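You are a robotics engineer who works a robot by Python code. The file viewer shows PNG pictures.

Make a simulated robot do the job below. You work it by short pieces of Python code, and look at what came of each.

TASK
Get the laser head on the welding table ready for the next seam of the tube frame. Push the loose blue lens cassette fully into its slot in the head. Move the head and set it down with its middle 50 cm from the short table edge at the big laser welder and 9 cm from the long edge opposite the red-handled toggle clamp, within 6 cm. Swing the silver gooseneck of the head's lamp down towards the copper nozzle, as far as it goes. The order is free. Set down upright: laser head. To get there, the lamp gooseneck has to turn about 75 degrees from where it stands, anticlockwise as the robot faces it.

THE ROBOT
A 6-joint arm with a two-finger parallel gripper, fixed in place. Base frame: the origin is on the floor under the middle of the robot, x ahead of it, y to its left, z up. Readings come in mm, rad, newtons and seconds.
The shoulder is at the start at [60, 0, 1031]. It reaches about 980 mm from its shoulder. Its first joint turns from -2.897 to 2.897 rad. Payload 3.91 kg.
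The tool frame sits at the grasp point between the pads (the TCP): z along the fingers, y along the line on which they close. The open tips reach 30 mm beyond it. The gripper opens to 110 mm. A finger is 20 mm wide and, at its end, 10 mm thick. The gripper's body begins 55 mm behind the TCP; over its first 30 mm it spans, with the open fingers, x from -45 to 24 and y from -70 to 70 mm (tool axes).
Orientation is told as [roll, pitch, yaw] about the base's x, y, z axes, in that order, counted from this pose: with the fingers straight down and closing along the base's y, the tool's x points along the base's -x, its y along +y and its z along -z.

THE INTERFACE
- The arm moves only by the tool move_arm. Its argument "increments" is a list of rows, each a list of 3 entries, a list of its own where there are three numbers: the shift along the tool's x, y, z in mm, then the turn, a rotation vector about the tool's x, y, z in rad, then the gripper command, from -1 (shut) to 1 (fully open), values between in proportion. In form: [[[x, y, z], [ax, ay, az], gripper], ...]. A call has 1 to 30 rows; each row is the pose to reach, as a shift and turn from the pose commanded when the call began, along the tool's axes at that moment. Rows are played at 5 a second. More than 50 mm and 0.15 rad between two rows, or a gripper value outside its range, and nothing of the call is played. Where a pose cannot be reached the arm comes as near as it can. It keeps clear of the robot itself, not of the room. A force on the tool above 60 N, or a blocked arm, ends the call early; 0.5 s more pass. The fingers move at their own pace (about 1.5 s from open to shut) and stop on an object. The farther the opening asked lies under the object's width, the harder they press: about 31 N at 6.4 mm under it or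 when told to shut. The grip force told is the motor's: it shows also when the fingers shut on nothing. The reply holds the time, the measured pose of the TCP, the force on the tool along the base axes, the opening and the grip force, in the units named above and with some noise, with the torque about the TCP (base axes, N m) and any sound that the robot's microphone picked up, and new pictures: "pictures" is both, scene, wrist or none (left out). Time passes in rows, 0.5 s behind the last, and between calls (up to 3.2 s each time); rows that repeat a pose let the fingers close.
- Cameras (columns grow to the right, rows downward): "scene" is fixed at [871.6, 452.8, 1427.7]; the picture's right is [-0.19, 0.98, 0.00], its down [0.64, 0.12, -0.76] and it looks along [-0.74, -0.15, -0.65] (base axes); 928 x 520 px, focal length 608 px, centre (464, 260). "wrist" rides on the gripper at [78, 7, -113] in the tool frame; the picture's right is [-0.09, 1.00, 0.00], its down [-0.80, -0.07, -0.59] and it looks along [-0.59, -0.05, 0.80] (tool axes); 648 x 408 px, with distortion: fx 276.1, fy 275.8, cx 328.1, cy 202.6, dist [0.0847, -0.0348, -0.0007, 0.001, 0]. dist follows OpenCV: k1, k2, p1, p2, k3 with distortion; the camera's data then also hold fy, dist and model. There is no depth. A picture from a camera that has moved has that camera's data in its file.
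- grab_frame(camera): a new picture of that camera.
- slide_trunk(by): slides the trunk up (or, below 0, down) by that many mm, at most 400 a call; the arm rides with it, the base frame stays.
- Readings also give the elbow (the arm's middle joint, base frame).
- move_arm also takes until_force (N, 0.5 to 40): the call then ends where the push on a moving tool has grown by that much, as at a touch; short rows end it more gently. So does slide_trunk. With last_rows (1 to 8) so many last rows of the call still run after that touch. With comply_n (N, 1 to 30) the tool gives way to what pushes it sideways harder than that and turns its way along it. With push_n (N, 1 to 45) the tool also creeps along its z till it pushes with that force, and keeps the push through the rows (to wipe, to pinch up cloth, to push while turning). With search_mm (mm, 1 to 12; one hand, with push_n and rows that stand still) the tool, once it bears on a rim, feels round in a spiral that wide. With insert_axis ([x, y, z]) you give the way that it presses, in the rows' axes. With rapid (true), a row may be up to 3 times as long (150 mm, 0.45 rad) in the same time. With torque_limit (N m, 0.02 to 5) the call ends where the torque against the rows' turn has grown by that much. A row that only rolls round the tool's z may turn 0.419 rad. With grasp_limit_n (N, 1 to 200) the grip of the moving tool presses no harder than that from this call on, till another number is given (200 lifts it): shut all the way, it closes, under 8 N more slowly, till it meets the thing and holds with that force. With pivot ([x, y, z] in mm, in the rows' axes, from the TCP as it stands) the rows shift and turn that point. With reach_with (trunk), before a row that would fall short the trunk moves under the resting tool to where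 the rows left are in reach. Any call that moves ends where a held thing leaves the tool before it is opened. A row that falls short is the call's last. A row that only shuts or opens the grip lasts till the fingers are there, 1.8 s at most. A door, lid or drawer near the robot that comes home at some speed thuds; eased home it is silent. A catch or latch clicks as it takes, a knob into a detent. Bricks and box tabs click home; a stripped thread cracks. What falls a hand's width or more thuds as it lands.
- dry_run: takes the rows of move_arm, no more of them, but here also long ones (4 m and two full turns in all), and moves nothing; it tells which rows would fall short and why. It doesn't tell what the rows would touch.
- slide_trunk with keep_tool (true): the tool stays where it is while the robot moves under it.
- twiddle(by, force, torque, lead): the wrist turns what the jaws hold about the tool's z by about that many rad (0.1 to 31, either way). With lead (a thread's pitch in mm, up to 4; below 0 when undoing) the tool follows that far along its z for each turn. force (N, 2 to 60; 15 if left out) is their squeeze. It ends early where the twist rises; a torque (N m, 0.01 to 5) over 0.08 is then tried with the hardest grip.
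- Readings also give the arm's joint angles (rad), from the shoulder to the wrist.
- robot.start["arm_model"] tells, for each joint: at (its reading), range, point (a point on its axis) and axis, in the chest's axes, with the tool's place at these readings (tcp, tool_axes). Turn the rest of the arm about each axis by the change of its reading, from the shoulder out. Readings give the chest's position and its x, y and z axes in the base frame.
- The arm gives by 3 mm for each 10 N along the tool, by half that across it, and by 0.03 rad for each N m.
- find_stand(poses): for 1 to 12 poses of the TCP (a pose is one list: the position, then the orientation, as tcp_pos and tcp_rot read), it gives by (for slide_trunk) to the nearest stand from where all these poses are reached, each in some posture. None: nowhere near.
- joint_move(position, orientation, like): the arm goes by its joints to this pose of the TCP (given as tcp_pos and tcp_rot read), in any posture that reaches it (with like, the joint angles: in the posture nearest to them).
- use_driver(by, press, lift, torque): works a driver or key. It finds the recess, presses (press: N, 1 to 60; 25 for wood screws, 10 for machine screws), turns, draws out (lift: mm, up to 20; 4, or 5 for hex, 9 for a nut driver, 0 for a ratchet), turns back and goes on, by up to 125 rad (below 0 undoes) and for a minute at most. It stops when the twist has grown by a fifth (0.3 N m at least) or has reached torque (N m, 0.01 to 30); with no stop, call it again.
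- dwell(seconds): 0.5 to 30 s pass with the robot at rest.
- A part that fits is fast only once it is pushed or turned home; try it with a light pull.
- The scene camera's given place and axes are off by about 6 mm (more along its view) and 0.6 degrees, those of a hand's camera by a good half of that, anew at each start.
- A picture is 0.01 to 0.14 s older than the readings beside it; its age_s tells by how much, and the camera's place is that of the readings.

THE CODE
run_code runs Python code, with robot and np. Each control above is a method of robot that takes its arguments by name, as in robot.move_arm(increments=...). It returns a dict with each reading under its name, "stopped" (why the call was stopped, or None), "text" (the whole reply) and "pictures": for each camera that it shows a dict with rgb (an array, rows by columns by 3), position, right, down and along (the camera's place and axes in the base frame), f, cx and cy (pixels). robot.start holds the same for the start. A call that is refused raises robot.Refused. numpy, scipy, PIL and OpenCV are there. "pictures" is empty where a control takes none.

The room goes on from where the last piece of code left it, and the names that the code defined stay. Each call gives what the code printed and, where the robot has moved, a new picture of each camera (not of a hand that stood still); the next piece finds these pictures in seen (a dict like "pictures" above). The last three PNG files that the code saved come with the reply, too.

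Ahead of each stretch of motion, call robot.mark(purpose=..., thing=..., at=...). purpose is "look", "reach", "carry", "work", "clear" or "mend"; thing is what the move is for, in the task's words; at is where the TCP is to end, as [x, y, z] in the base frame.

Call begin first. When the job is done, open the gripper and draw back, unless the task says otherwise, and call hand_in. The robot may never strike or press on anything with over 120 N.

Request:
begin()

```text
The code runs in /workdir/runs/start0.
clock: 0.0
tcp_pos: [11.9, 417.2, 1070.0]
tcp_rot: [0.002, 0.0, 0.0]
contact_force: [0.3, 0.0, -0.5]
moment: [0.01, -0.01, 0.02]
width: 110.3
finger_force: 0.1
joint angles: [-1.684, 0.105, 0.0, 1.981, 0.0, 1.056, 1.684]
elbow: [52.1, 79.3, 1426.2]
trunk travel left (down, up): [-456.0, 154.0]
chest position: [-0.0, -0.7, 1030.5]
chest axes: [[1.0, -0.0001, 0.0001], [0.0001, 1.0, -0.0001], [-0.0001, 0.0001, 1.0]]
at 0 s; pictures: scene, wrist
```

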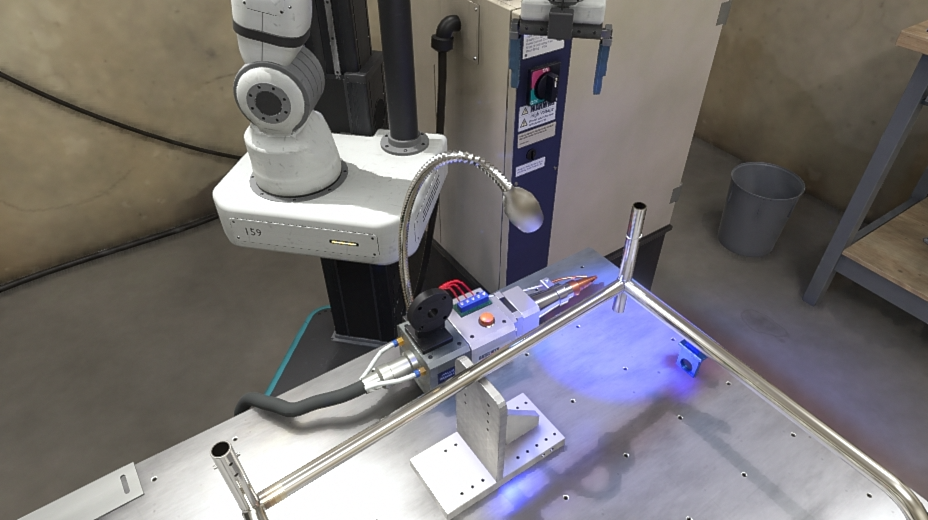

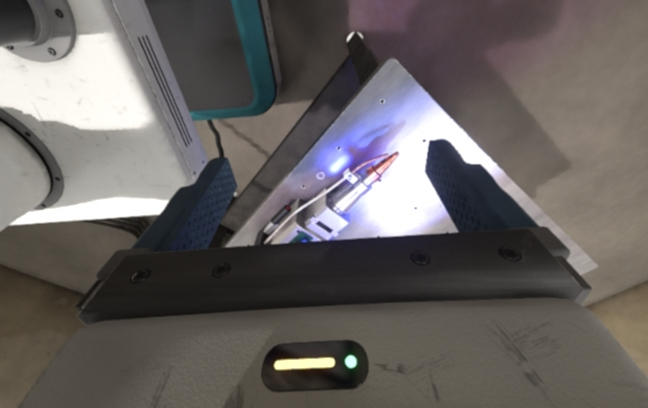

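```python
import numpy as np, cv2
from PIL import Image
s=robot.start
for k,v in s.items():
    if k!='pictures': print(k, v)
for k,p in s['pictures'].items():
    print(k,{a:b for a,b in p.items() if a!='rgb'})
def crop(p,x0,y0,x1,y1,sc,name):
    im=Image.fromarray(p['rgb'] if isinstance(p,dict) else p).crop((x0,y0,x1,y1)).resize((int((x1-x0)*sc),int((y1-y0)*sc)),Image.BICUBIC)
    im.save(name)
S0=s['pictures']['scene'];W0=s['pictures']['wrist']
crop(S0,340,130,680,440,4,'a.png')
crop(S0,640,310,740,400,10,'b.png')
crop(W0,220,40,480,260,5,'c.png')
print([m for m in dir(robot) if not m.startswith('_')])
```

```text
stopped None
text clock: 0.0
tcp_pos: [11.9, 417.2, 1070.0]
tcp_rot: [0.002, 0.0, 0.0]
contact_force: [0.3, 0.0, -0.5]
moment: [0.01, -0.01, 0.02]
width: 110.3
finger_force: 0.1
joint angles: [-1.684, 0.105, 0.0, 1.981, 0.0, 1.056, 1.684]
elbow: [52.1, 79.3, 1426.2]
trunk travel left (down, up): [-456.0, 154.0]
chest position: [-0.0, -0.7, 1030.5]
chest axes: [[1.0, -0.0001, 0.0001], [0.0001, 1.0, -0.0001], [-0.0001, 0.0001, 1.0]]
clock 0.0
tcp_pos [11.9, 417.2, 1070.0]
tcp_rot [0.002, 0.0, 0.0]
contact_force [0.3, 0.0, -0.5]
moment [0.01, -0.01, 0.02]
width 110.3
finger_force 0.1
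joint angles [-1.684, 0.105, 0.0, 1.981, 0.0, 1.056, 1.684]
elbow [52.1, 79.3, 1426.2]
trunk travel left (down, up) [-456.0, 154.0]
chest position [-0.0, -0.7, 1030.5]
chest axes [[1.0, -0.0001, 0.0001], [0.0001, 1.0, -0.0001], [-0.0001, 0.0001, 1.0]]
arm_model {'at': [-1.68407, 0.10559, 0.0, 1.98043, -0.00017, 1.0554, 1.68407], 'range': [[-2.86234, 2.86234], [-1.46608, 2.05949], [0.0, 0.0], [0.03491, 2.56563], [-2.86234, 2.86234], [-2.00713, 2.00713], [-3.00197, 3.00197]], 'point': [[60.1, -0.1, -159.9], [60.1, -0.1, 0.1], [58.6, 12.5, 119.5], [51.1, 79.1, 393.9], [37.3, 200.0, 368.5], [12.6, 417.5, 244.5], [12.6, 417.6, 174.5]], 'axis': [[-0.0001, 0.0001, -1.0], [-0.9936, -0.113, 0.0001], [0.0, 0.0, 0.0], [-0.9936, -0.113, 0.0001], [-0.0983, 0.8646, -0.4927], [-0.9936, -0.113, -0.0001], [0.0, 0.0002, -1.0]], 'slides': [False, False, False, False, False, False, False], 'tcp': [12.6, 417.6, 39.5], 'tool_axes': [[-1.0, 0.0, 0.0], [0.0, 1.0, 0.0002], [0.0, 0.0002, -1.0]]}
scene {'position': array([ 871.6,  452.8, 1427.7]), 'right': array([-0.1912,  0.9815,  0.    ]), 'down': array([ 0.6394,  0.1246, -0.7587]), 'along': array([-0.7447, -0.1451, -0.6515]), 'f': 608.0, 'cx': 464.0, 'cy': 260.0, 'age_s': 0.04}
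wrist {'position': array([ -66.8,  424.8, 1183.1]), 'right': array([0.0869, 0.9962, 0.0012]), 'down': array([ 0.8008, -0.0706,  0.5948]), 'along': array([ 0.5926, -0.0507, -0.8039]), 'f': 276.1, 'cx': 328.1, 'cy': 202.6, 'fy': 275.8, 'dist': array([ 0.0847, -0.0348, -0.0007,  0.001 ,  0.    ]), 'model': 'radial', 'age_s': 0.038}
['Refused', 'start']
at 0 s; pictures: a.png, b.png, c.png
```

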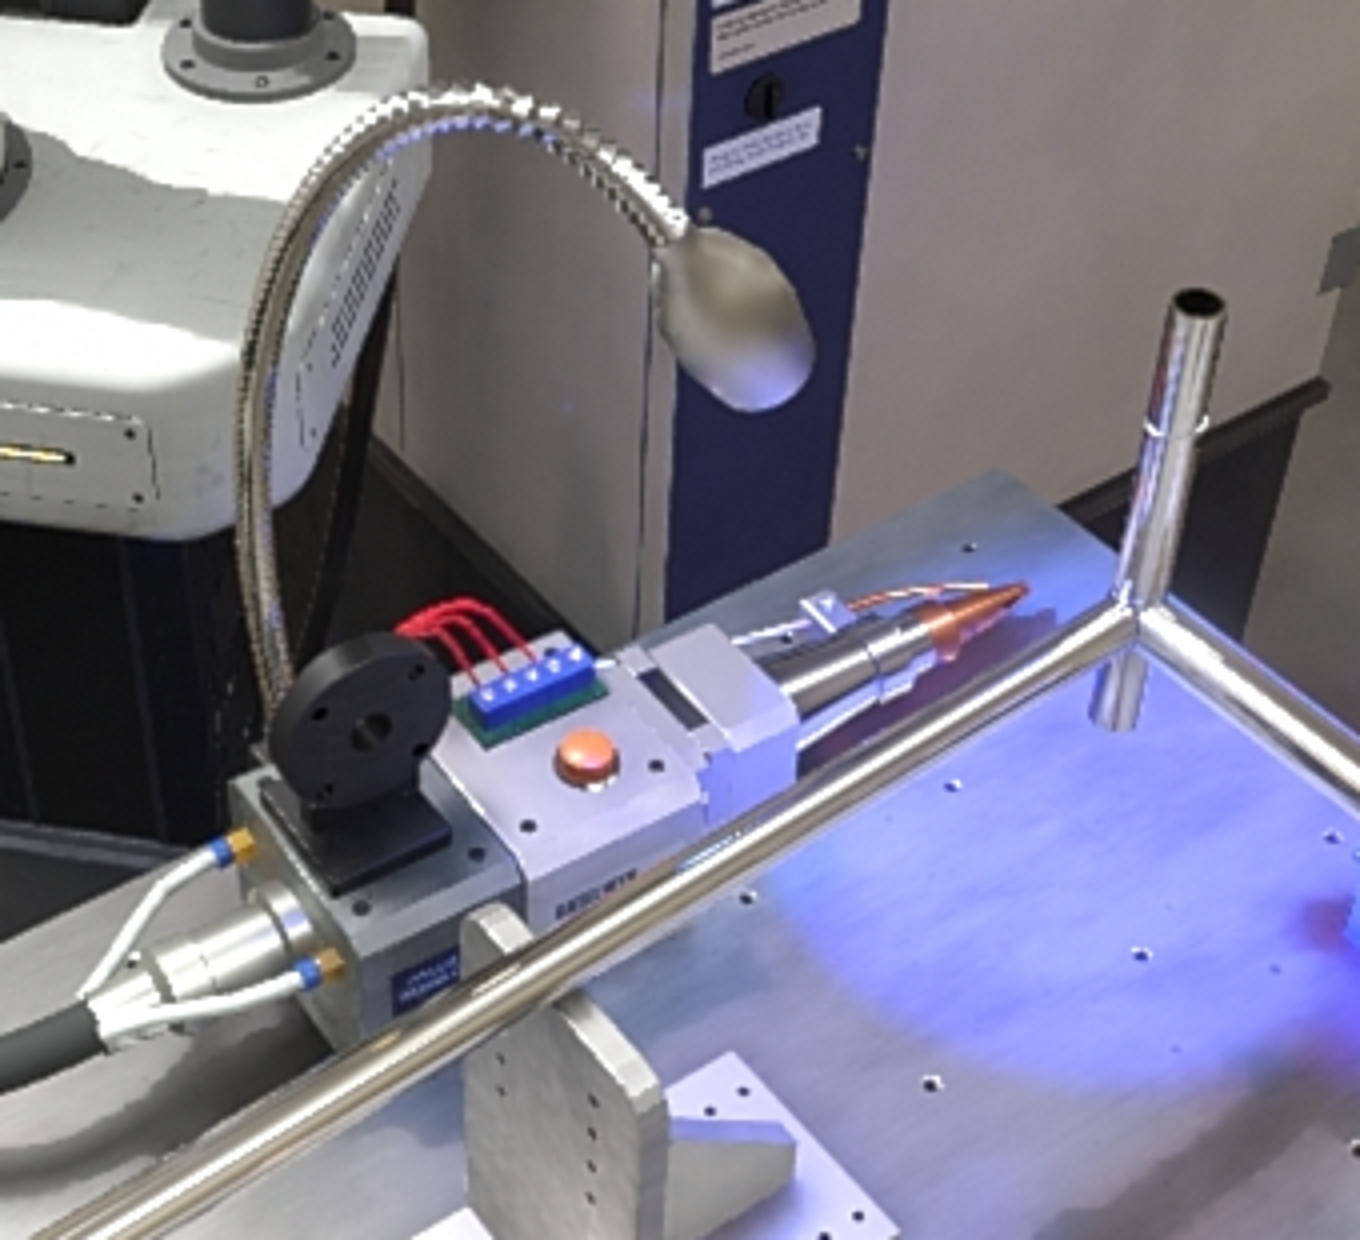

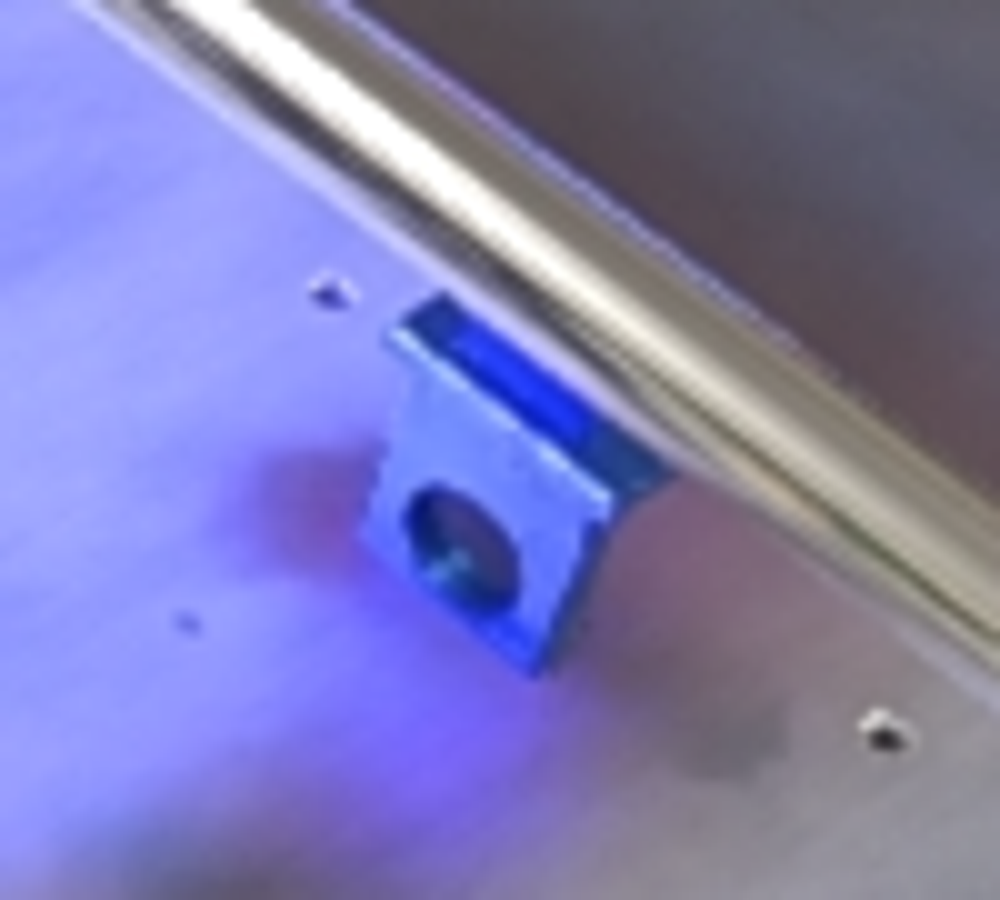

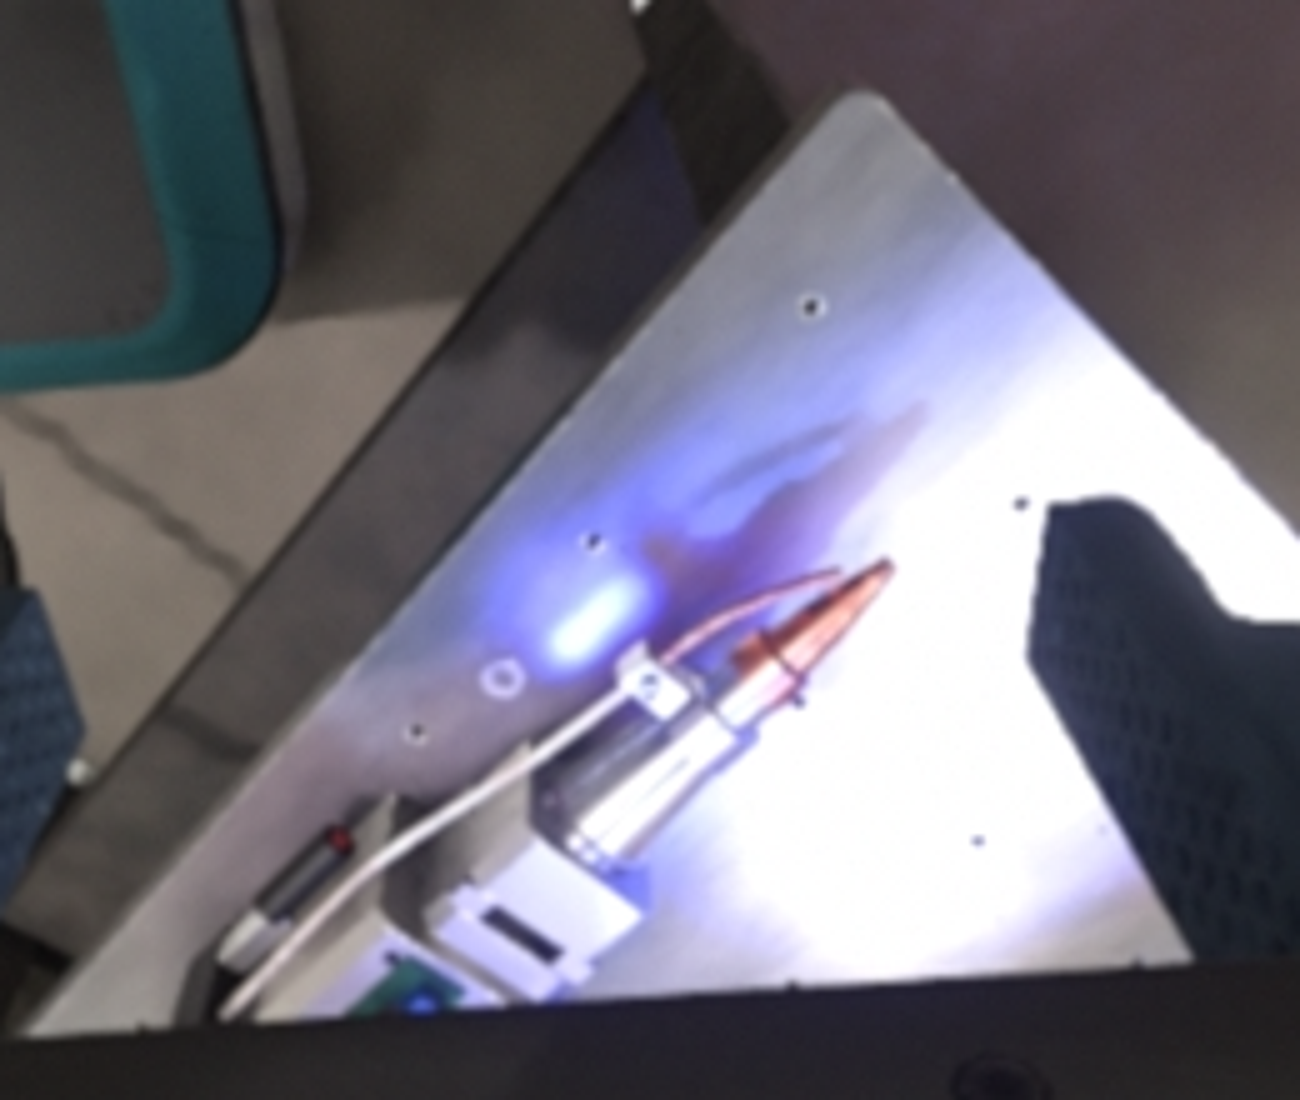

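```python
from scipy.spatial.transform import Rotation as Rot
np.set_printoptions(precision=1,suppress=True)
def ray(p,u,v):
    if 'dist' in p and p['dist'] is not None:
        K=np.array([[p['f'],0,p['cx']],[0,p.get('fy',p['f']),p['cy']],[0,0,1.]])
        xy=cv2.undistortPointsIter(np.array([[[u,v]]],float),K,np.array(p['dist'],float),None,None,(cv2.TERM_CRITERIA_COUNT|cv2.TERM_CRITERIA_EPS,50,1e-9))[0,0]
    else: xy=[(u-p['cx'])/p['f'],(v-p['cy'])/p['f']]
    d=xy[0]*np.array(p['right'])+xy[1]*np.array(p['down'])+np.array(p['along'])
    return np.array(p['position'],float),d/np.linalg.norm(d)
def proj(p,X):
    X=np.atleast_2d(np.array(X,float))-np.array(p['position'])
    c=np.stack([X@np.array(p['right']),X@np.array(p['down']),X@np.array(p['along'])],1)
    K=np.array([[p['f'],0,p['cx']],[0,p.get('fy',p['f']),p['cy']],[0,0,1.]])
    d=np.array(p.get('dist',np.zeros(5)),float)
    return cv2.projectPoints(c,np.zeros(3),np.zeros(3),K,d)[0][:,0,:].squeeze()
def tri(*obs):
    A=np.zeros((3,3));b=np.zeros(3)
    for p,u,v in obs:
        o,d=ray(p,u,v);M=np.eye(3)-np.outer(d,d);A+=M;b+=M@o
    X=np.linalg.solve(A,b)
    return X,[np.round(proj(p,X)-[u,v],1).tolist() for p,u,v in obs]
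def onz(p,u,v,z):
    o,d=ray(p,u,v);return o+d*(z-o[2])/d[2]
print('tip',tri((S0,596.75,277.5),(W0,397.6,153)))
print('hole',tri((S0,582,266.75),(W0,382,101.2)))
print('hole2',tri((S0,340+786/4,130+638/4),(W0,220+593/5,40+541/5)))
print('slot',tri((S0,508,304.5),(W0,324.2,227)))
print('corner',tri((S0,340+997/4,130+468/4),(W0,220+862/5,40+88/5)))
Image.fromarray(S0['rgb']).resize((1856,1040),Image.BICUBIC).save('a.png')
```

```text
tip (array([139.5, 519.6, 785.2]), [[-1.8, 0.1], [1.8, -0.1]])
hole (array([ 70.4, 498.8, 744.7]), [[-1.5, 0.1], [1.6, -0.2]])
hole2 (array([141.6, 428.1, 745.4]), [[-1.8, -0.2], [1.7, -0.2]])
slot (array([256. , 393.4, 816.5]), [[-2.3, -0.4], [1.8, -0.2]])
corner (array([ 13. , 510.1, 743.7]), [[-0.8, 0.1], [1.0, -0.2]])
at 0 s; pictures: a.png
```

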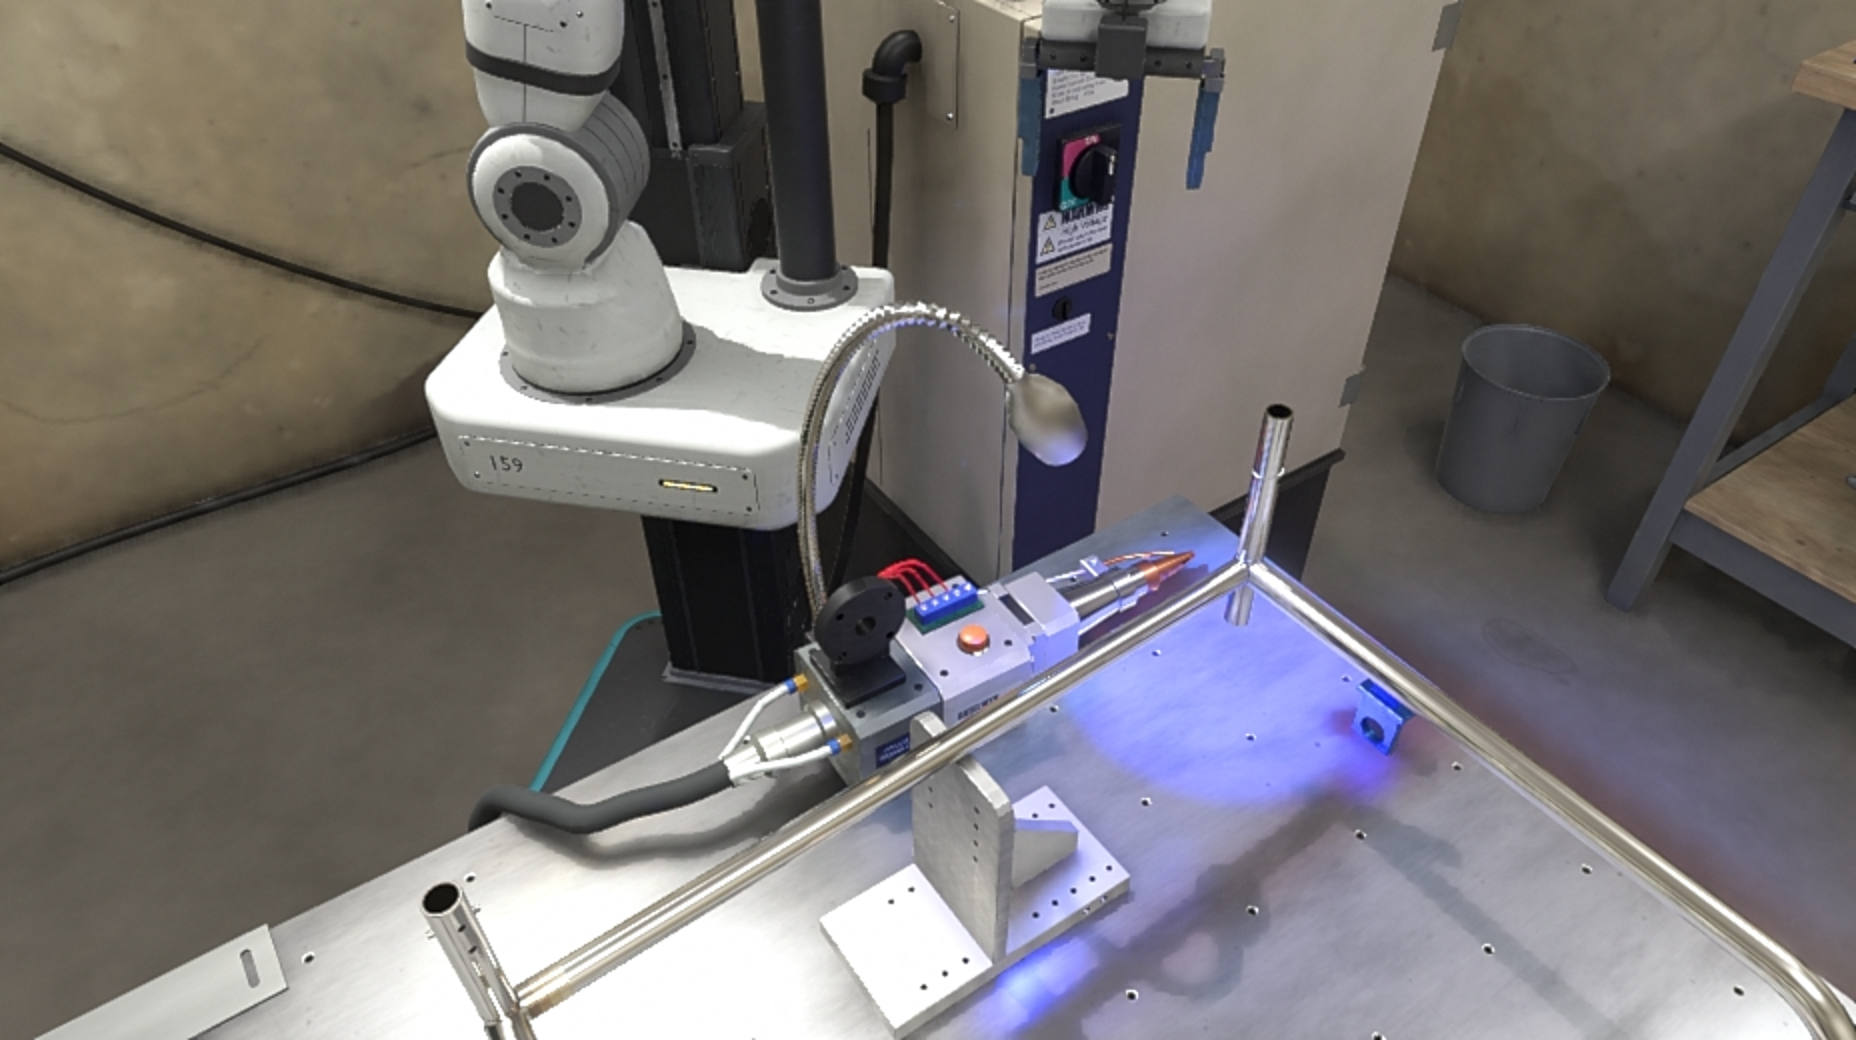

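```python
ZT=745
holes=[(1164,534),(1157,653),(1054,709),(1251,738),(1346,679),(1146,802),(1457,766),(1360,835),(1252,910),(1132,995),(1586,869),(1488,949),(1739,990),(469,878),(308,958)]
H=np.array([onz(S0,u/2,v/2,ZT) for u,v in holes]);print(H)
E=[onz(S0,u/2,v/2,ZT) for u,v in [(1170,498),(1000,576),(730,712),(560,790),(400,864),(280,921)]]
print(np.array(E))
print([onz(W0,220+u/5,40+v/5,ZT) for u,v in [(835,102),(400,620),(50,1010),(890,105),(1100,335),(1290,535)]], onz(W0,597,265,ZT))
def ortho(p,z,x0,x1,y0,y1,sc,O=np.zeros(3),ex=np.array([1,0,0.]),ey=np.array([0,1,0.])):
    xs=np.arange(x0,x1,1/sc);ys=np.arange(y1,y0,-1/sc)
    X,Y=np.meshgrid(xs,ys)
    P=np.array([O[0],O[1],z])+X.reshape(-1,1)*ex+Y.reshape(-1,1)*ey
    uv=proj(p,P).astype(np.float32).reshape(len(ys),len(xs),2)-0.5
    return cv2.remap(p['rgb'],uv[...,0],uv[...,1],cv2.INTER_CUBIC)
Image.fromarray(ortho(S0,ZT,-100,800,-100,1000,1)).save('a.png')
```

```text
[[ 70.8 501.2 745. ]
 [210.9 502.4 745. ]
 [281.4 431.5 745. ]
 [281.4 572.4 745. ]
 [210.6 642.5 745. ]
 [351.2 502.1 745. ]
 [279.2 713.2 745. ]
 [350.7 642.7 745. ]
 [421.  572.1 745. ]
 [492.  501.9 745. ]
 [349.6 784.1 745. ]
 [420.6 713.4 745. ]
 [419.9 855.8 745. ]
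 [493.7  79.1 745. ]
 [563.8   9.4 745. ]]
[[ 21.3 504.2 745. ]
 [149.  372.  745. ]
 [329.4 200.3 745. ]
 [417.9 107.7 745. ]
 [492.6  30.3 745. ]
 [544.6 -22.  745. ]]
[array([ 15.5, 501.1, 745. ]), array([166.3, 354.7, 745. ]), array([344. , 174.7, 745. ]), array([ 17.8, 516.5, 745. ]), array([ 88.2, 585.3, 745. ]), array([162.3, 658.4, 745. ])] [483.1 982.  745. ]
at 0 s; pictures: a.png
```

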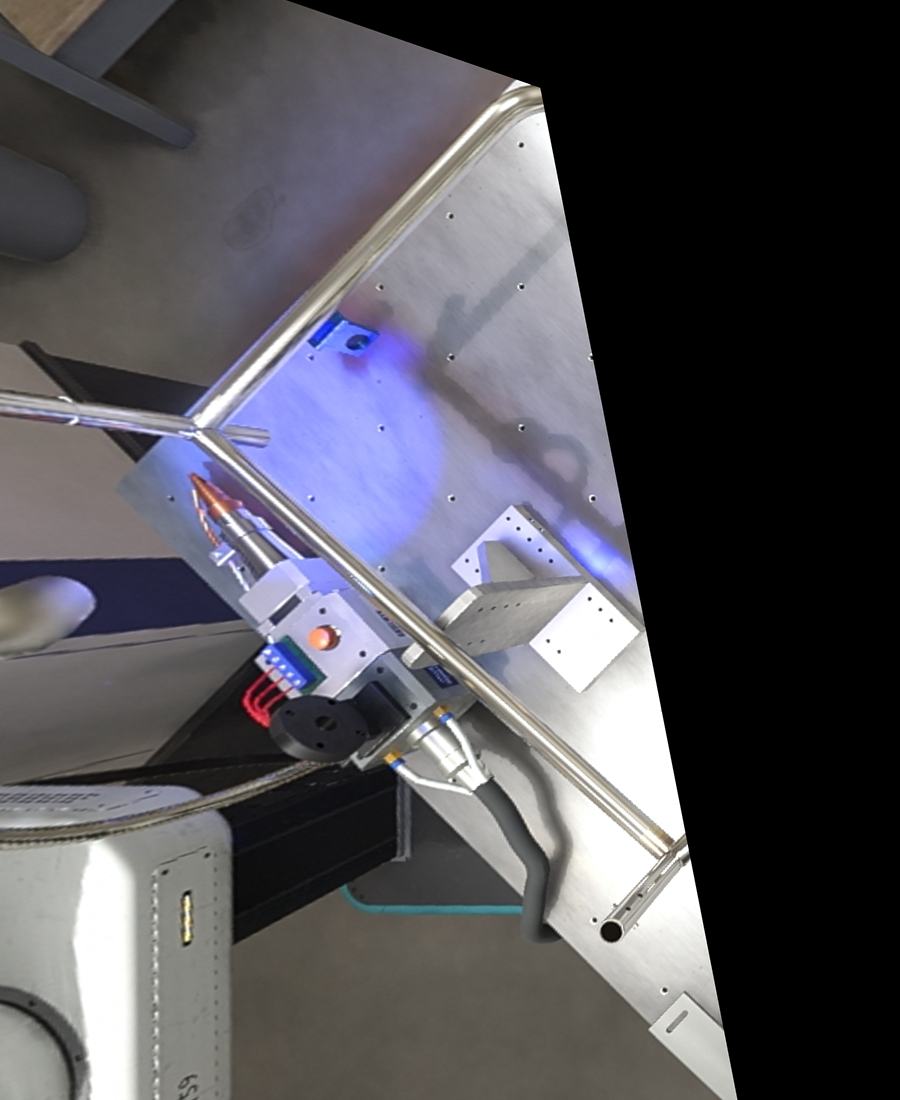

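```python
O=np.array([10.5,508.5,0]);eu=np.array([1,-1,0])/2**.5;ev=np.array([1,1,0])/2**.5;ez=np.array([0,0,1.])
def T(X): X=np.array(X,float)-O; return np.stack([X@eu,X@ev,X@ez],-1)
def B(u,v,z): return O+u*eu+v*ev+z*ez
def onplane(p,u,v,P0,n):
    o,d=ray(p,u,v);return o+d*((P0-o)@n)/(d@n)
def onv(p,u,v,vv): return T(onplane(p,u,v,B(0,vv,0),ev))
def onu(p,u,v,uu): return T(onplane(p,u,v,B(uu,0,0),eu))
print('cam',T(S0['position']),'shoulder',T([60,0,1031]),'tcp',T(s['tcp_pos']))
print('holes',T(H))
print('tip',T([139.5,519.6,785.2]),'slot',T([256,393.4,816.5]))
A=lambda x,y:(340+x/4,130+y/4)
print('head rear bottom near corner',T(onz(S0,428,394,745)))
for n,xy in dict(rearL=(230,782),rearR=(352,942),midR=(520,868),frontR=(700,790),frontL=(560,632)).items():
    print(n,[T(onz(S0,*A(*xy),z)) for z in (820,825,830)])
print('cassette bottom',T(onz(S0,640+36,310+53.5,745)),T(onz(S0,640+53.5,310+67.7,745)))
print('bracket base',[T(onz(S0,u/2,v/2,755)) for u,v in [(820,922),(1047,786),(1130,875),(897,1031),(912,865),(995,960)]])
print('goose')
for vv in (35,50,65):
    print(vv,[onv(S0,*A(*xy),vv) for xy in [(285,720),(262,560),(258,400),(300,230),(400,125),(480,108),(580,150),(675,240),(735,320),(780,395)]])
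```

```text
cam [ 648.3  569.5 1427.7] shoulder [ 394.6 -324.6 1031. ] tcp [  65.5  -63.6 1070. ]
holes [[ 47.8  37.5 745. ]
 [146.  137.4 745. ]
 [246.  137.1 745. ]
 [146.4 236.7 745. ]
 [ 46.8 236.3 745. ]
 [245.5 236.4 745. ]
 [ 45.2 334.8 745. ]
 [145.7 335.5 745. ]
 [245.3 335.3 745. ]
 [345.1 335.9 745. ]
 [ 44.9 434.6 745. ]
 [145.1 434.9 745. ]
 [ 43.9 535.1 745. ]
 [645.3  38.  745. ]
 [744.2  38.3 745. ]]
tip [ 83.4  99.1 785.2] slot [255.   92.2 816.5]
head rear bottom near corner [402.6 116.5 745. ]
rearL [array([404.6,  45.6, 820. ]), array([406.6,  49.9, 825. ]), array([408.6,  54.2, 830. ])]
rearR [array([406.4, 128.3, 820. ]), array([408.4, 132. , 825. ]), array([410.4, 135.6, 830. ])]
midR [array([344.4, 132.7, 820. ]), array([346.9, 136.3, 825. ]), array([349.4, 139.9, 830. ])]
frontR [array([274. , 138.1, 820. ]), array([277.1, 141.6, 825. ]), array([280.2, 145.2, 830. ])]
frontL [array([268.5,  47.5, 820. ]), array([271.6,  51.8, 825. ]), array([274.7,  56.1, 830. ])]
cassette bottom [ 78.8 270.1 745. ] [ 78.3 301.3 745. ]
bracket base [array([476.8, 196.6, 755. ]), array([298.1, 194. , 755. ]), array([297.3, 277.7, 755. ]), array([475. , 280.8, 755. ]), array([407.8, 194.4, 755. ]), array([402.8, 276.8, 755. ])]
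goose
35 [array([376.4,  35. , 825.1]), array([380.1,  35. , 901.2]), array([376.9,  35. , 965.8]), array([ 358.4,   35. , 1021.7]), array([ 322.5,   35. , 1045.6]), array([ 294. ,   35. , 1041.8]), array([ 255.9,   35. , 1013.7]), array([215.1,  35. , 964. ]), array([185.7,  35. , 918.8]), array([160.9,  35. , 874.4])]
50 [array([384.,  50., 842.]), array([387.6,  50. , 916. ]), array([384.5,  50. , 978.7]), array([ 366.6,   50. , 1033.1]), array([ 331.7,   50. , 1056.3]), array([ 303.9,   50. , 1052.6]), array([ 266.9,   50. , 1025.3]), array([227.3,  50. , 977. ]), array([198.7,  50. , 933. ]), array([174.6,  50. , 889.9])]
65 [array([391.7,  65. , 858.9]), array([395.1,  65. , 930.7]), array([392.1,  65. , 991.7]), array([ 374.7,   65. , 1044.5]), array([ 340.8,   65. , 1067. ]), array([ 313.8,   65. , 1063.5]), array([ 278. ,   65. , 1036.9]), array([239.5,  65. , 990. ]), array([211.7,  65. , 947.3]), array([188.3,  65. , 905.5])]
at 0 s; pictures: none, as the robot has not moved
```

```python
def avg(cam,n=6):
    ps=[robot.grab_frame(camera=cam)['pictures'][cam] for i in range(n)]
    p=dict(ps[-1]);p['rgb']=np.mean([q['rgb'].astype(float) for q in ps],0).round().astype(np.uint8)
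    for k in ('position','right','down','along'): p[k]=np.mean([q[k] for q in ps],0)
    return p
S0=avg('scene');W0=avg('wrist')
im=ortho(S0,ZT,-20,800,-50,600,1.6,O,eu,ev)
g=cv2.cvtColor(im,cv2.COLOR_RGB2LAB);g[...,0]=cv2.createCLAHE(4,(8,8)).apply(g[...,0]);im=cv2.cvtColor(g,cv2.COLOR_LAB2RGB)
for u in range(0,800,100): cv2.putText(im,str(u),(int((u+20)*1.6),1030),0,0.5,(255,255,0),1);cv2.line(im,(int((u+20)*1.6),1000),(int((u+20)*1.6),1040),(255,255,0))
for v in range(0,600,100): cv2.putText(im,str(v),(0,int((600-v)*1.6)),0,0.5,(255,255,0),1);cv2.line(im,(0,int((600-v)*1.6)),(30,int((600-v)*1.6)),(255,255,0))
Image.fromarray(im).save('a.png')
Image.fromarray(W0['rgb']).resize((1620,1020),Image.BICUBIC).save('b.png')
print('tube at bracket',onu(S0,472,374,400))
for n,xy in dict(corner=(625,285),top=(639.5,206),bot=(619,311),corner2=(260,503),top2=(221,449)).items(): print(n,onv(S0,*xy,220),onv(S0,*xy,236))
print('nozzle shadow',T(onz(W0,406,120,745)),'glint',T(onz(W0,339,163,745)),T(W0['position']))
```

```text
tube at bracket [400.  217.  890.2]
corner [169.6 220.  907.9] [191.5 236.  931.7]
top [ 176.9  220.  1032. ] [ 198.5  236.  1050.1]
bot [169.4 220.  861.5] [191.3 236.  887.4]
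corner2 [648.1 220.  872.3] [648.1 236.  897.7]
top2 [658.8 220.  974.7] [658.3 236.  995.4]
nozzle shadow [ 46.6  84.7 745. ] glint [172.7  53.4 745. ] [   4.5 -113.8 1183.1]
at 0 s; pictures: a.png, b.png
```

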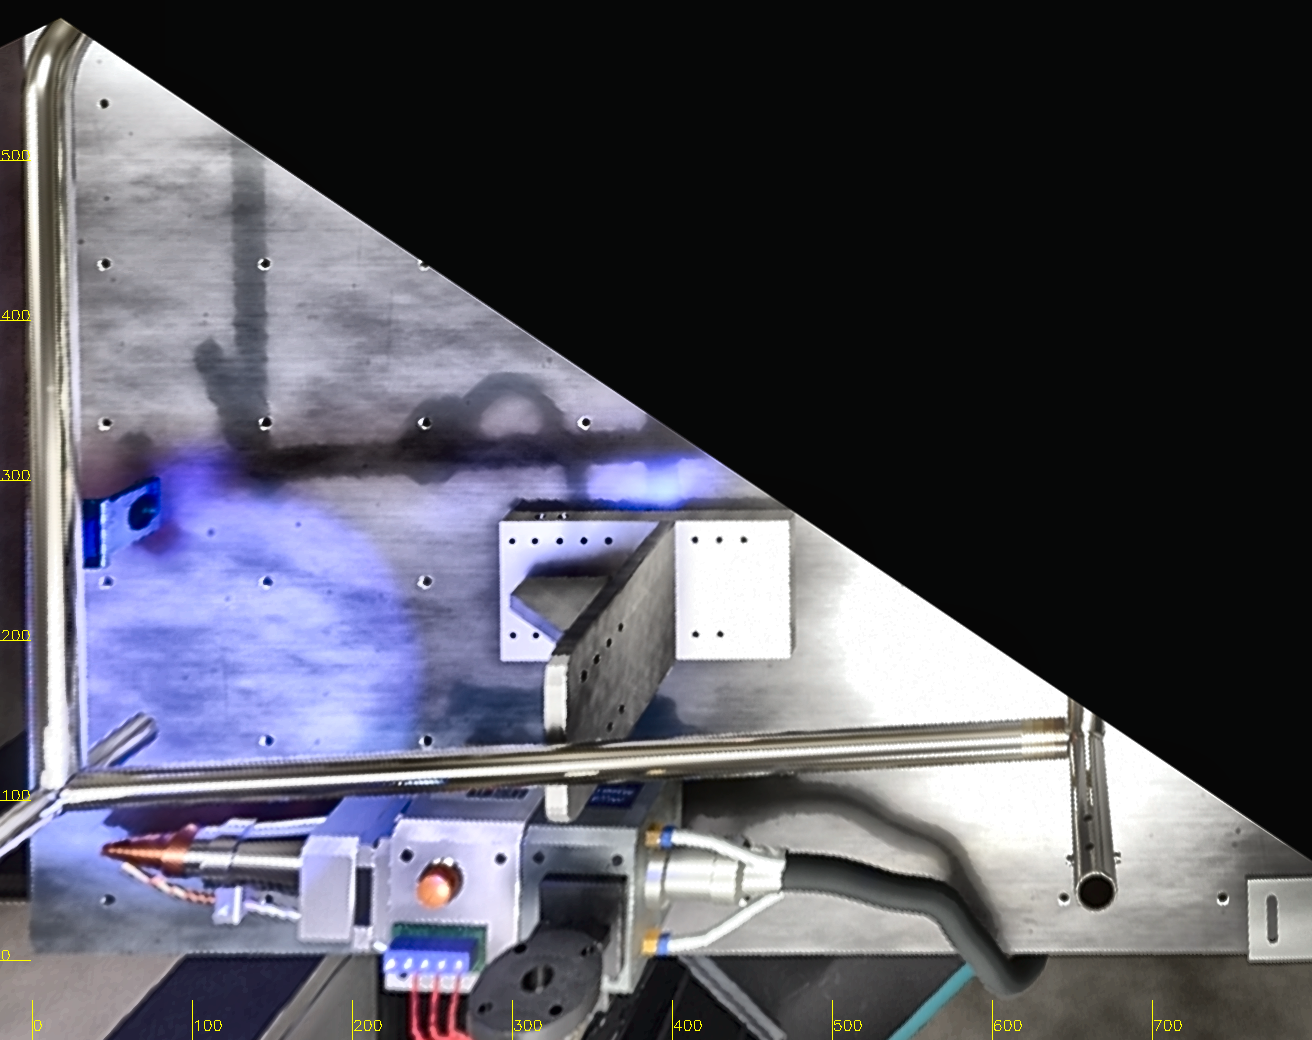

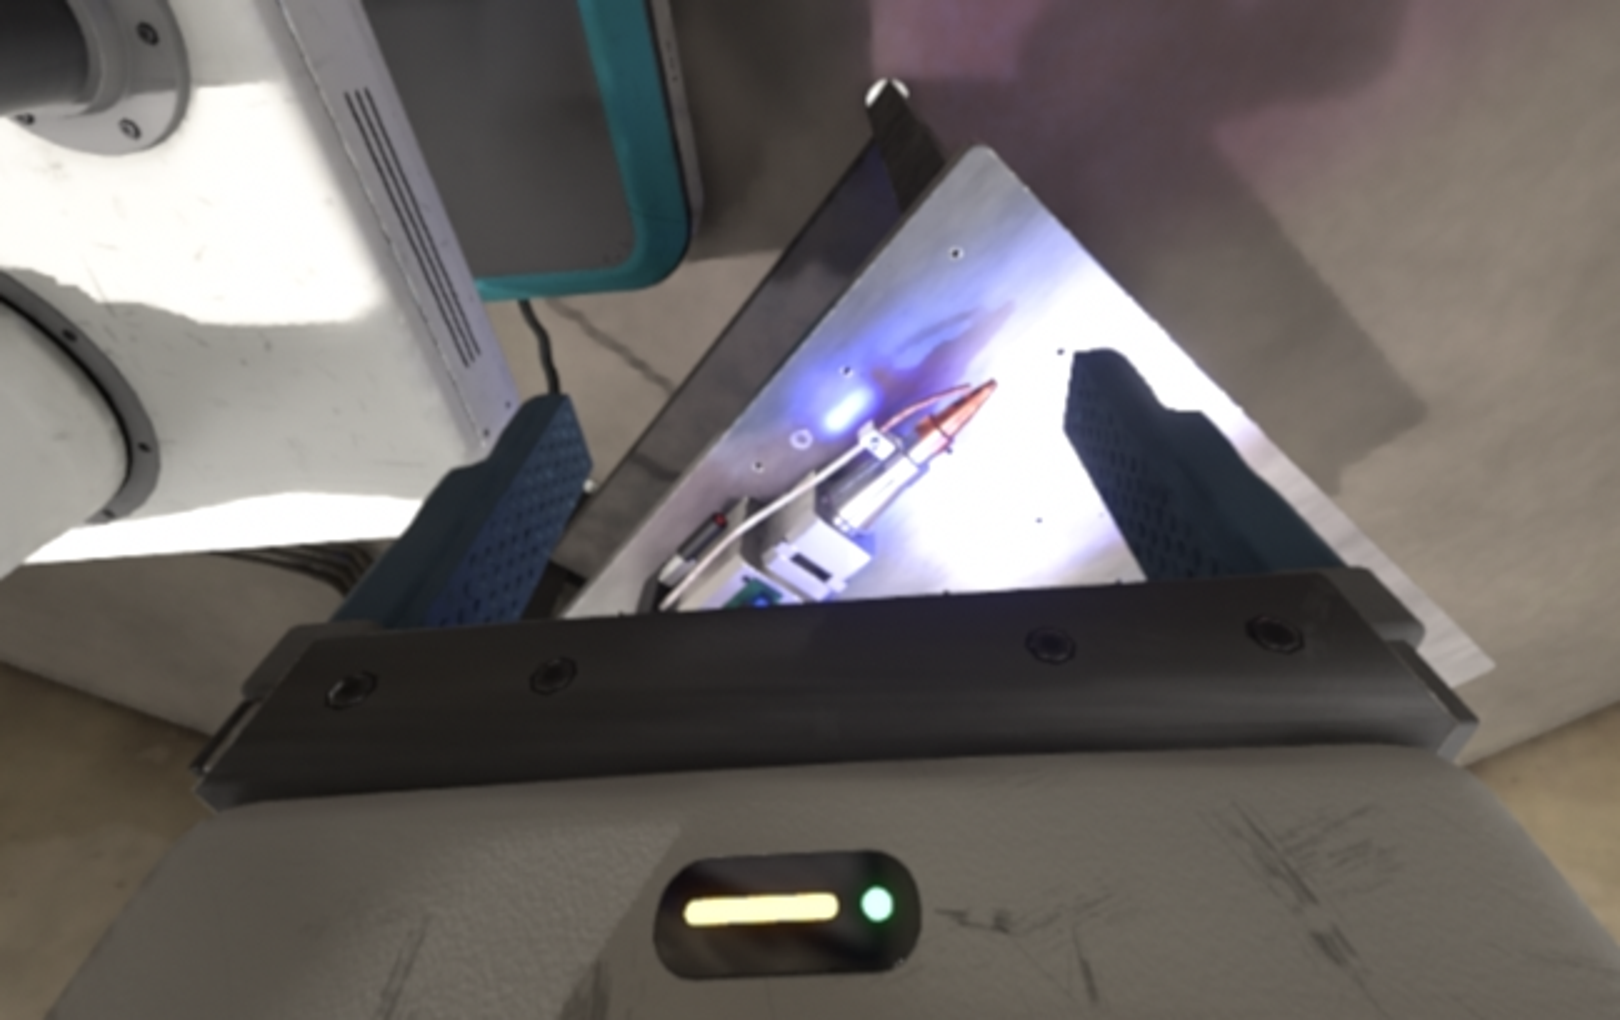

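```python
from scipy.spatial.transform import Slerp, RotationSpline
from scipy.interpolate import CubicSpline, PchipInterpolator
R0=np.diag([-1.,1,-1]); RT=np.stack([eu,ev,ez],1)
def Rof(rpy): return Rot.from_euler('xyz',rpy).as_matrix()@R0
def rpyof(R): return Rot.from_matrix(R@R0.T).as_euler('xyz')
def rot(ax,deg): ax=np.array(ax,float);return Rot.from_rotvec(ax/np.linalg.norm(ax)*np.radians(deg)).as_matrix()
last=robot.start
CMD=[np.array(last['tcp_pos'],float),Rof(last['tcp_rot']),1.0]
def g_of(w): return float(np.clip(w/55-1,-1,1))
def rows_of(poses):
    p0,Rc,_=CMD
    return [[(Rc.T@(np.array(p)-p0)).tolist(),Rot.from_matrix(Rc.T@R).as_rotvec().tolist(),float(g)] for p,R,g in poses]
def path(wps,step=32,astep=0.10,ease=True,nmin=2,start=None):
    wps=[tuple(start or CMD)]+list(wps)
    P=np.array([w[0] for w in wps],float);Rs=Rot.from_matrix([w[1] for w in wps]);G=np.array([w[2] for w in wps],float)
    d=np.maximum(np.linalg.norm(np.diff(P,axis=0),axis=1)/step,(Rs[:-1].inv()*Rs[1:]).magnitude()/astep);d=np.maximum(d,1e-3)
    t=np.r_[0,np.cumsum(d)]
    n=max(nmin,int(np.ceil(t[-1]+(2 if ease else 0))))
    w=np.ones(n)
    if ease:
        k=np.arange(n);w=np.minimum(1,np.minimum(k+1,n-k)/3)
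    tt=np.clip(np.cumsum(w)/w.sum()*t[-1],0,t[-1])
    pp=PchipInterpolator(t,P)(tt);rr=Slerp(t,Rs)(tt).as_matrix();gg=np.interp(tt,t,G)
    return list(zip(pp,rr,gg))
def show(r):
    print('t',r['clock'],'stopped',r['stopped'],'tcpT',T(r['tcp_pos']),'base',r['tcp_pos'],'rot',r['tcp_rot'],'F(uvz)',RT.T@np.array(r['contact_force']),'M(uvz)',np.round(RT.T@np.array(r['moment']),2).tolist(),'w',r['width'],'ff',r['finger_force'],'q',r['joint angles'])
    ex=[l for l in r['text'].split('\n') if l.split(':')[0] not in ('clock','tcp_pos','tcp_rot','contact_force','moment','width','finger_force','joint angles','elbow','trunk travel left (down, up)','chest position','chest axes')]
    if ex: print(ex)
def play(poses,resync=False,**kw):
    global last
    r=robot.move_arm(increments=rows_of(poses),**kw);last=r
    if r['stopped'] or resync: CMD[:]=[np.array(r['tcp_pos'],float),Rof(r['tcp_rot']),poses[-1][2]]
    else: CMD[:]=[np.array(poses[-1][0],float),poses[-1][1],poses[-1][2]]
    show(r);return r
def dry(poses): print(robot.dry_run(increments=rows_of(poses))['text'])
AM=robot.start['arm_model']
def fk(q,chz=1030.5):
    R=np.eye(3);t=np.zeros(3);pts=[]
    for i in range(7):
        p=np.array(AM['point'][i]);a=np.array(AM['axis'][i]);pts.append(R@p+t)
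        if np.linalg.norm(a)<.5: continue
        Ri=Rot.from_rotvec(a/np.linalg.norm(a)*(q[i]-AM['at'][i])).as_matrix()
        t=t+R@(p-Ri@p);R=R@Ri
    c=np.array([0,-.7,chz])
    return R@np.array(AM['tcp'])+t+c,R@np.array(AM['tool_axes']).T,np.array(pts)+c
from scipy.optimize import least_squares
def ik(p,R,q0,chz=1030.5):
    def f(q):
        pp,RR,_=fk(q,chz);return np.r_[(pp-p)/200,Rot.from_matrix(RR@R.T).as_rotvec(),q[2]]
    return least_squares(f,q0).x
def ikpath(poses,q0=None,chz=None,every=1):
    q=np.array(q0 if q0 is not None else last['joint angles'],float);chz=chz or last['chest position'][2]
    for i,(p,R,g) in enumerate(poses):
        q=ik(p,R,q,chz)
        if i%every==0 or i==len(poses)-1:
            pts=fk(q,chz)[2];print(i,T(p),np.round(q,2).tolist(),'wrist',T(pts[5]),'elbow',pts[3])
    return q
Rv=Rof([0,0,np.pi/4])
R1=rot(eu,28)@Rv
print(RT.T@R1)
P1=path([(B(320,-50,1130),R1,g_of(80))])
ikpath(P1,every=3);dry(P1)
```

```text
[[ 0.  -1.  -0. ]
 [-0.9 -0.   0.5]
 [-0.5 -0.  -0.9]]
0 [  74.   -63.1 1072. ] [-1.68, 0.09, -0.0, 2.0, -0.02, 1.05, 1.66] wrist [  73.1  -66.6 1277. ] elbow [  52.2   70.9 1425.9]
3 [ 141.9  -59.5 1088. ] [-1.62, -0.07, 0.0, 2.14, -0.16, 1.02, 1.47] wrist [ 133.8  -89.2 1290.7] elbow [  59.7    7.4 1432.3]
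6 [ 218.2  -55.4 1106. ] [-1.51, -0.27, 0.0, 2.28, -0.28, 0.95, 1.19] wrist [ 208.8 -115.  1301.9] elbow [  56.   -70.3 1426.3]
9 [ 294.6  -51.4 1124. ] [-1.3, -0.47, 0.0, 2.4, -0.3, 0.85, 0.75] wrist [ 291.  -139.1 1309.3] elbow [  20.4 -141.6 1404.8]
11 [ 320.  -50. 1130.] [-1.18, -0.53, 0.0, 2.43, -0.26, 0.8, 0.54] wrist [ 320.  -146.3 1311. ] elbow [  -3.4 -156.6 1395.4]
every row is in reach
at 0 s; pictures: scene, wrist
```

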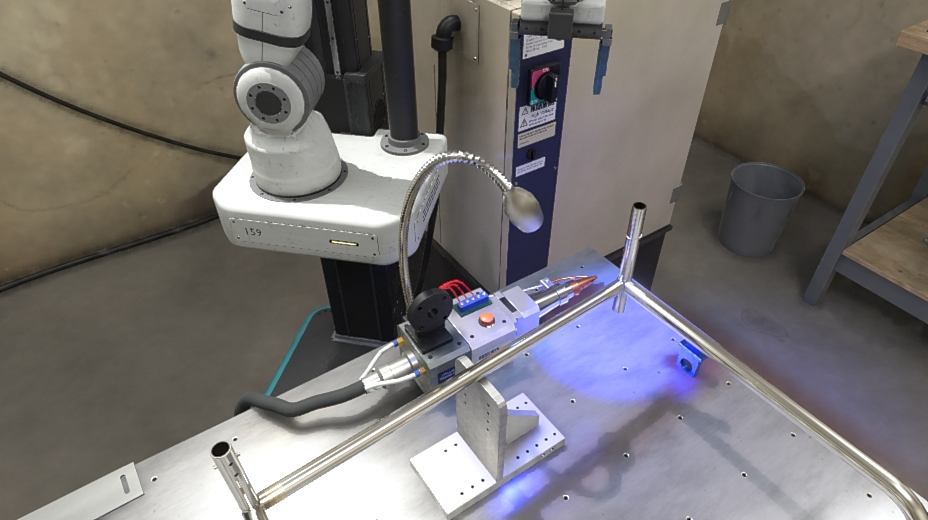

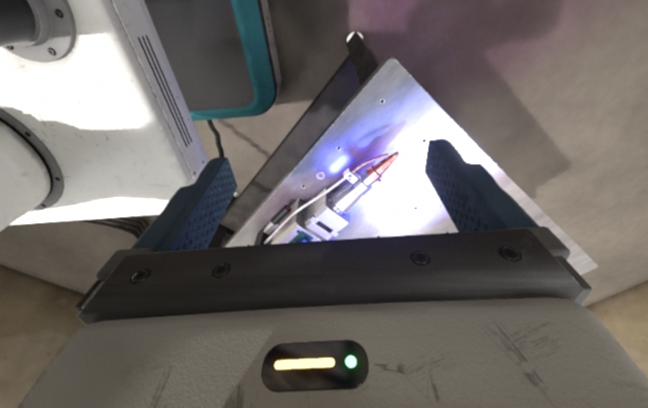

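```python
Rs_=Rof(s['tcp_rot']);CAMp=Rs_.T@(W0['position']-np.array(s['tcp_pos']));CAMR={k:Rs_.T@W0[k] for k in ('right','down','along')}
def wcam(p,R):
    c=dict(W0);c['position']=p+R@CAMp
    for k in CAMR:c[k]=R@CAMR[k]
    return c
R1=rot(eu,30)@Rv;p1=B(335,-35,1130)
c=wcam(p1,R1);print(proj(c,[B(380,35,810),B(370,120,1105),B(275,160,1004),B(255,92,817),B(74,286,770)]))
P1=path([(p1,R1,1.0)])
robot.mark(purpose='reach',thing='silver gooseneck',at=p1.tolist())
r=play(P1)
W1=avg('wrist');S1=avg('scene')
crop(W1,160,0,500,260,4.5,'a.png')
```

```text
[[281.5 -27.4]
 [304.3 237.8]
 [380.2 167.5]
 [385.3  15.9]
 [463.7  89.2]]
t 2.9 stopped None tcpT [ 335.3  -32.8 1131.9] base [224.4, 248.2, 1131.9] rot [-0.001, -0.525, 0.787] F(uvz) [0.4 0.2 0.1] M(uvz) [0.01, 0.01, 0.01] w 110.3 ff 0.1 q [-1.093, -0.508, 0.0, 2.426, -0.227, 0.735, 0.433]
["joints allow a turn about the tool's z of: [2.443, -3.316]"]
at 3 s; pictures: scene, wrist, a.png
```

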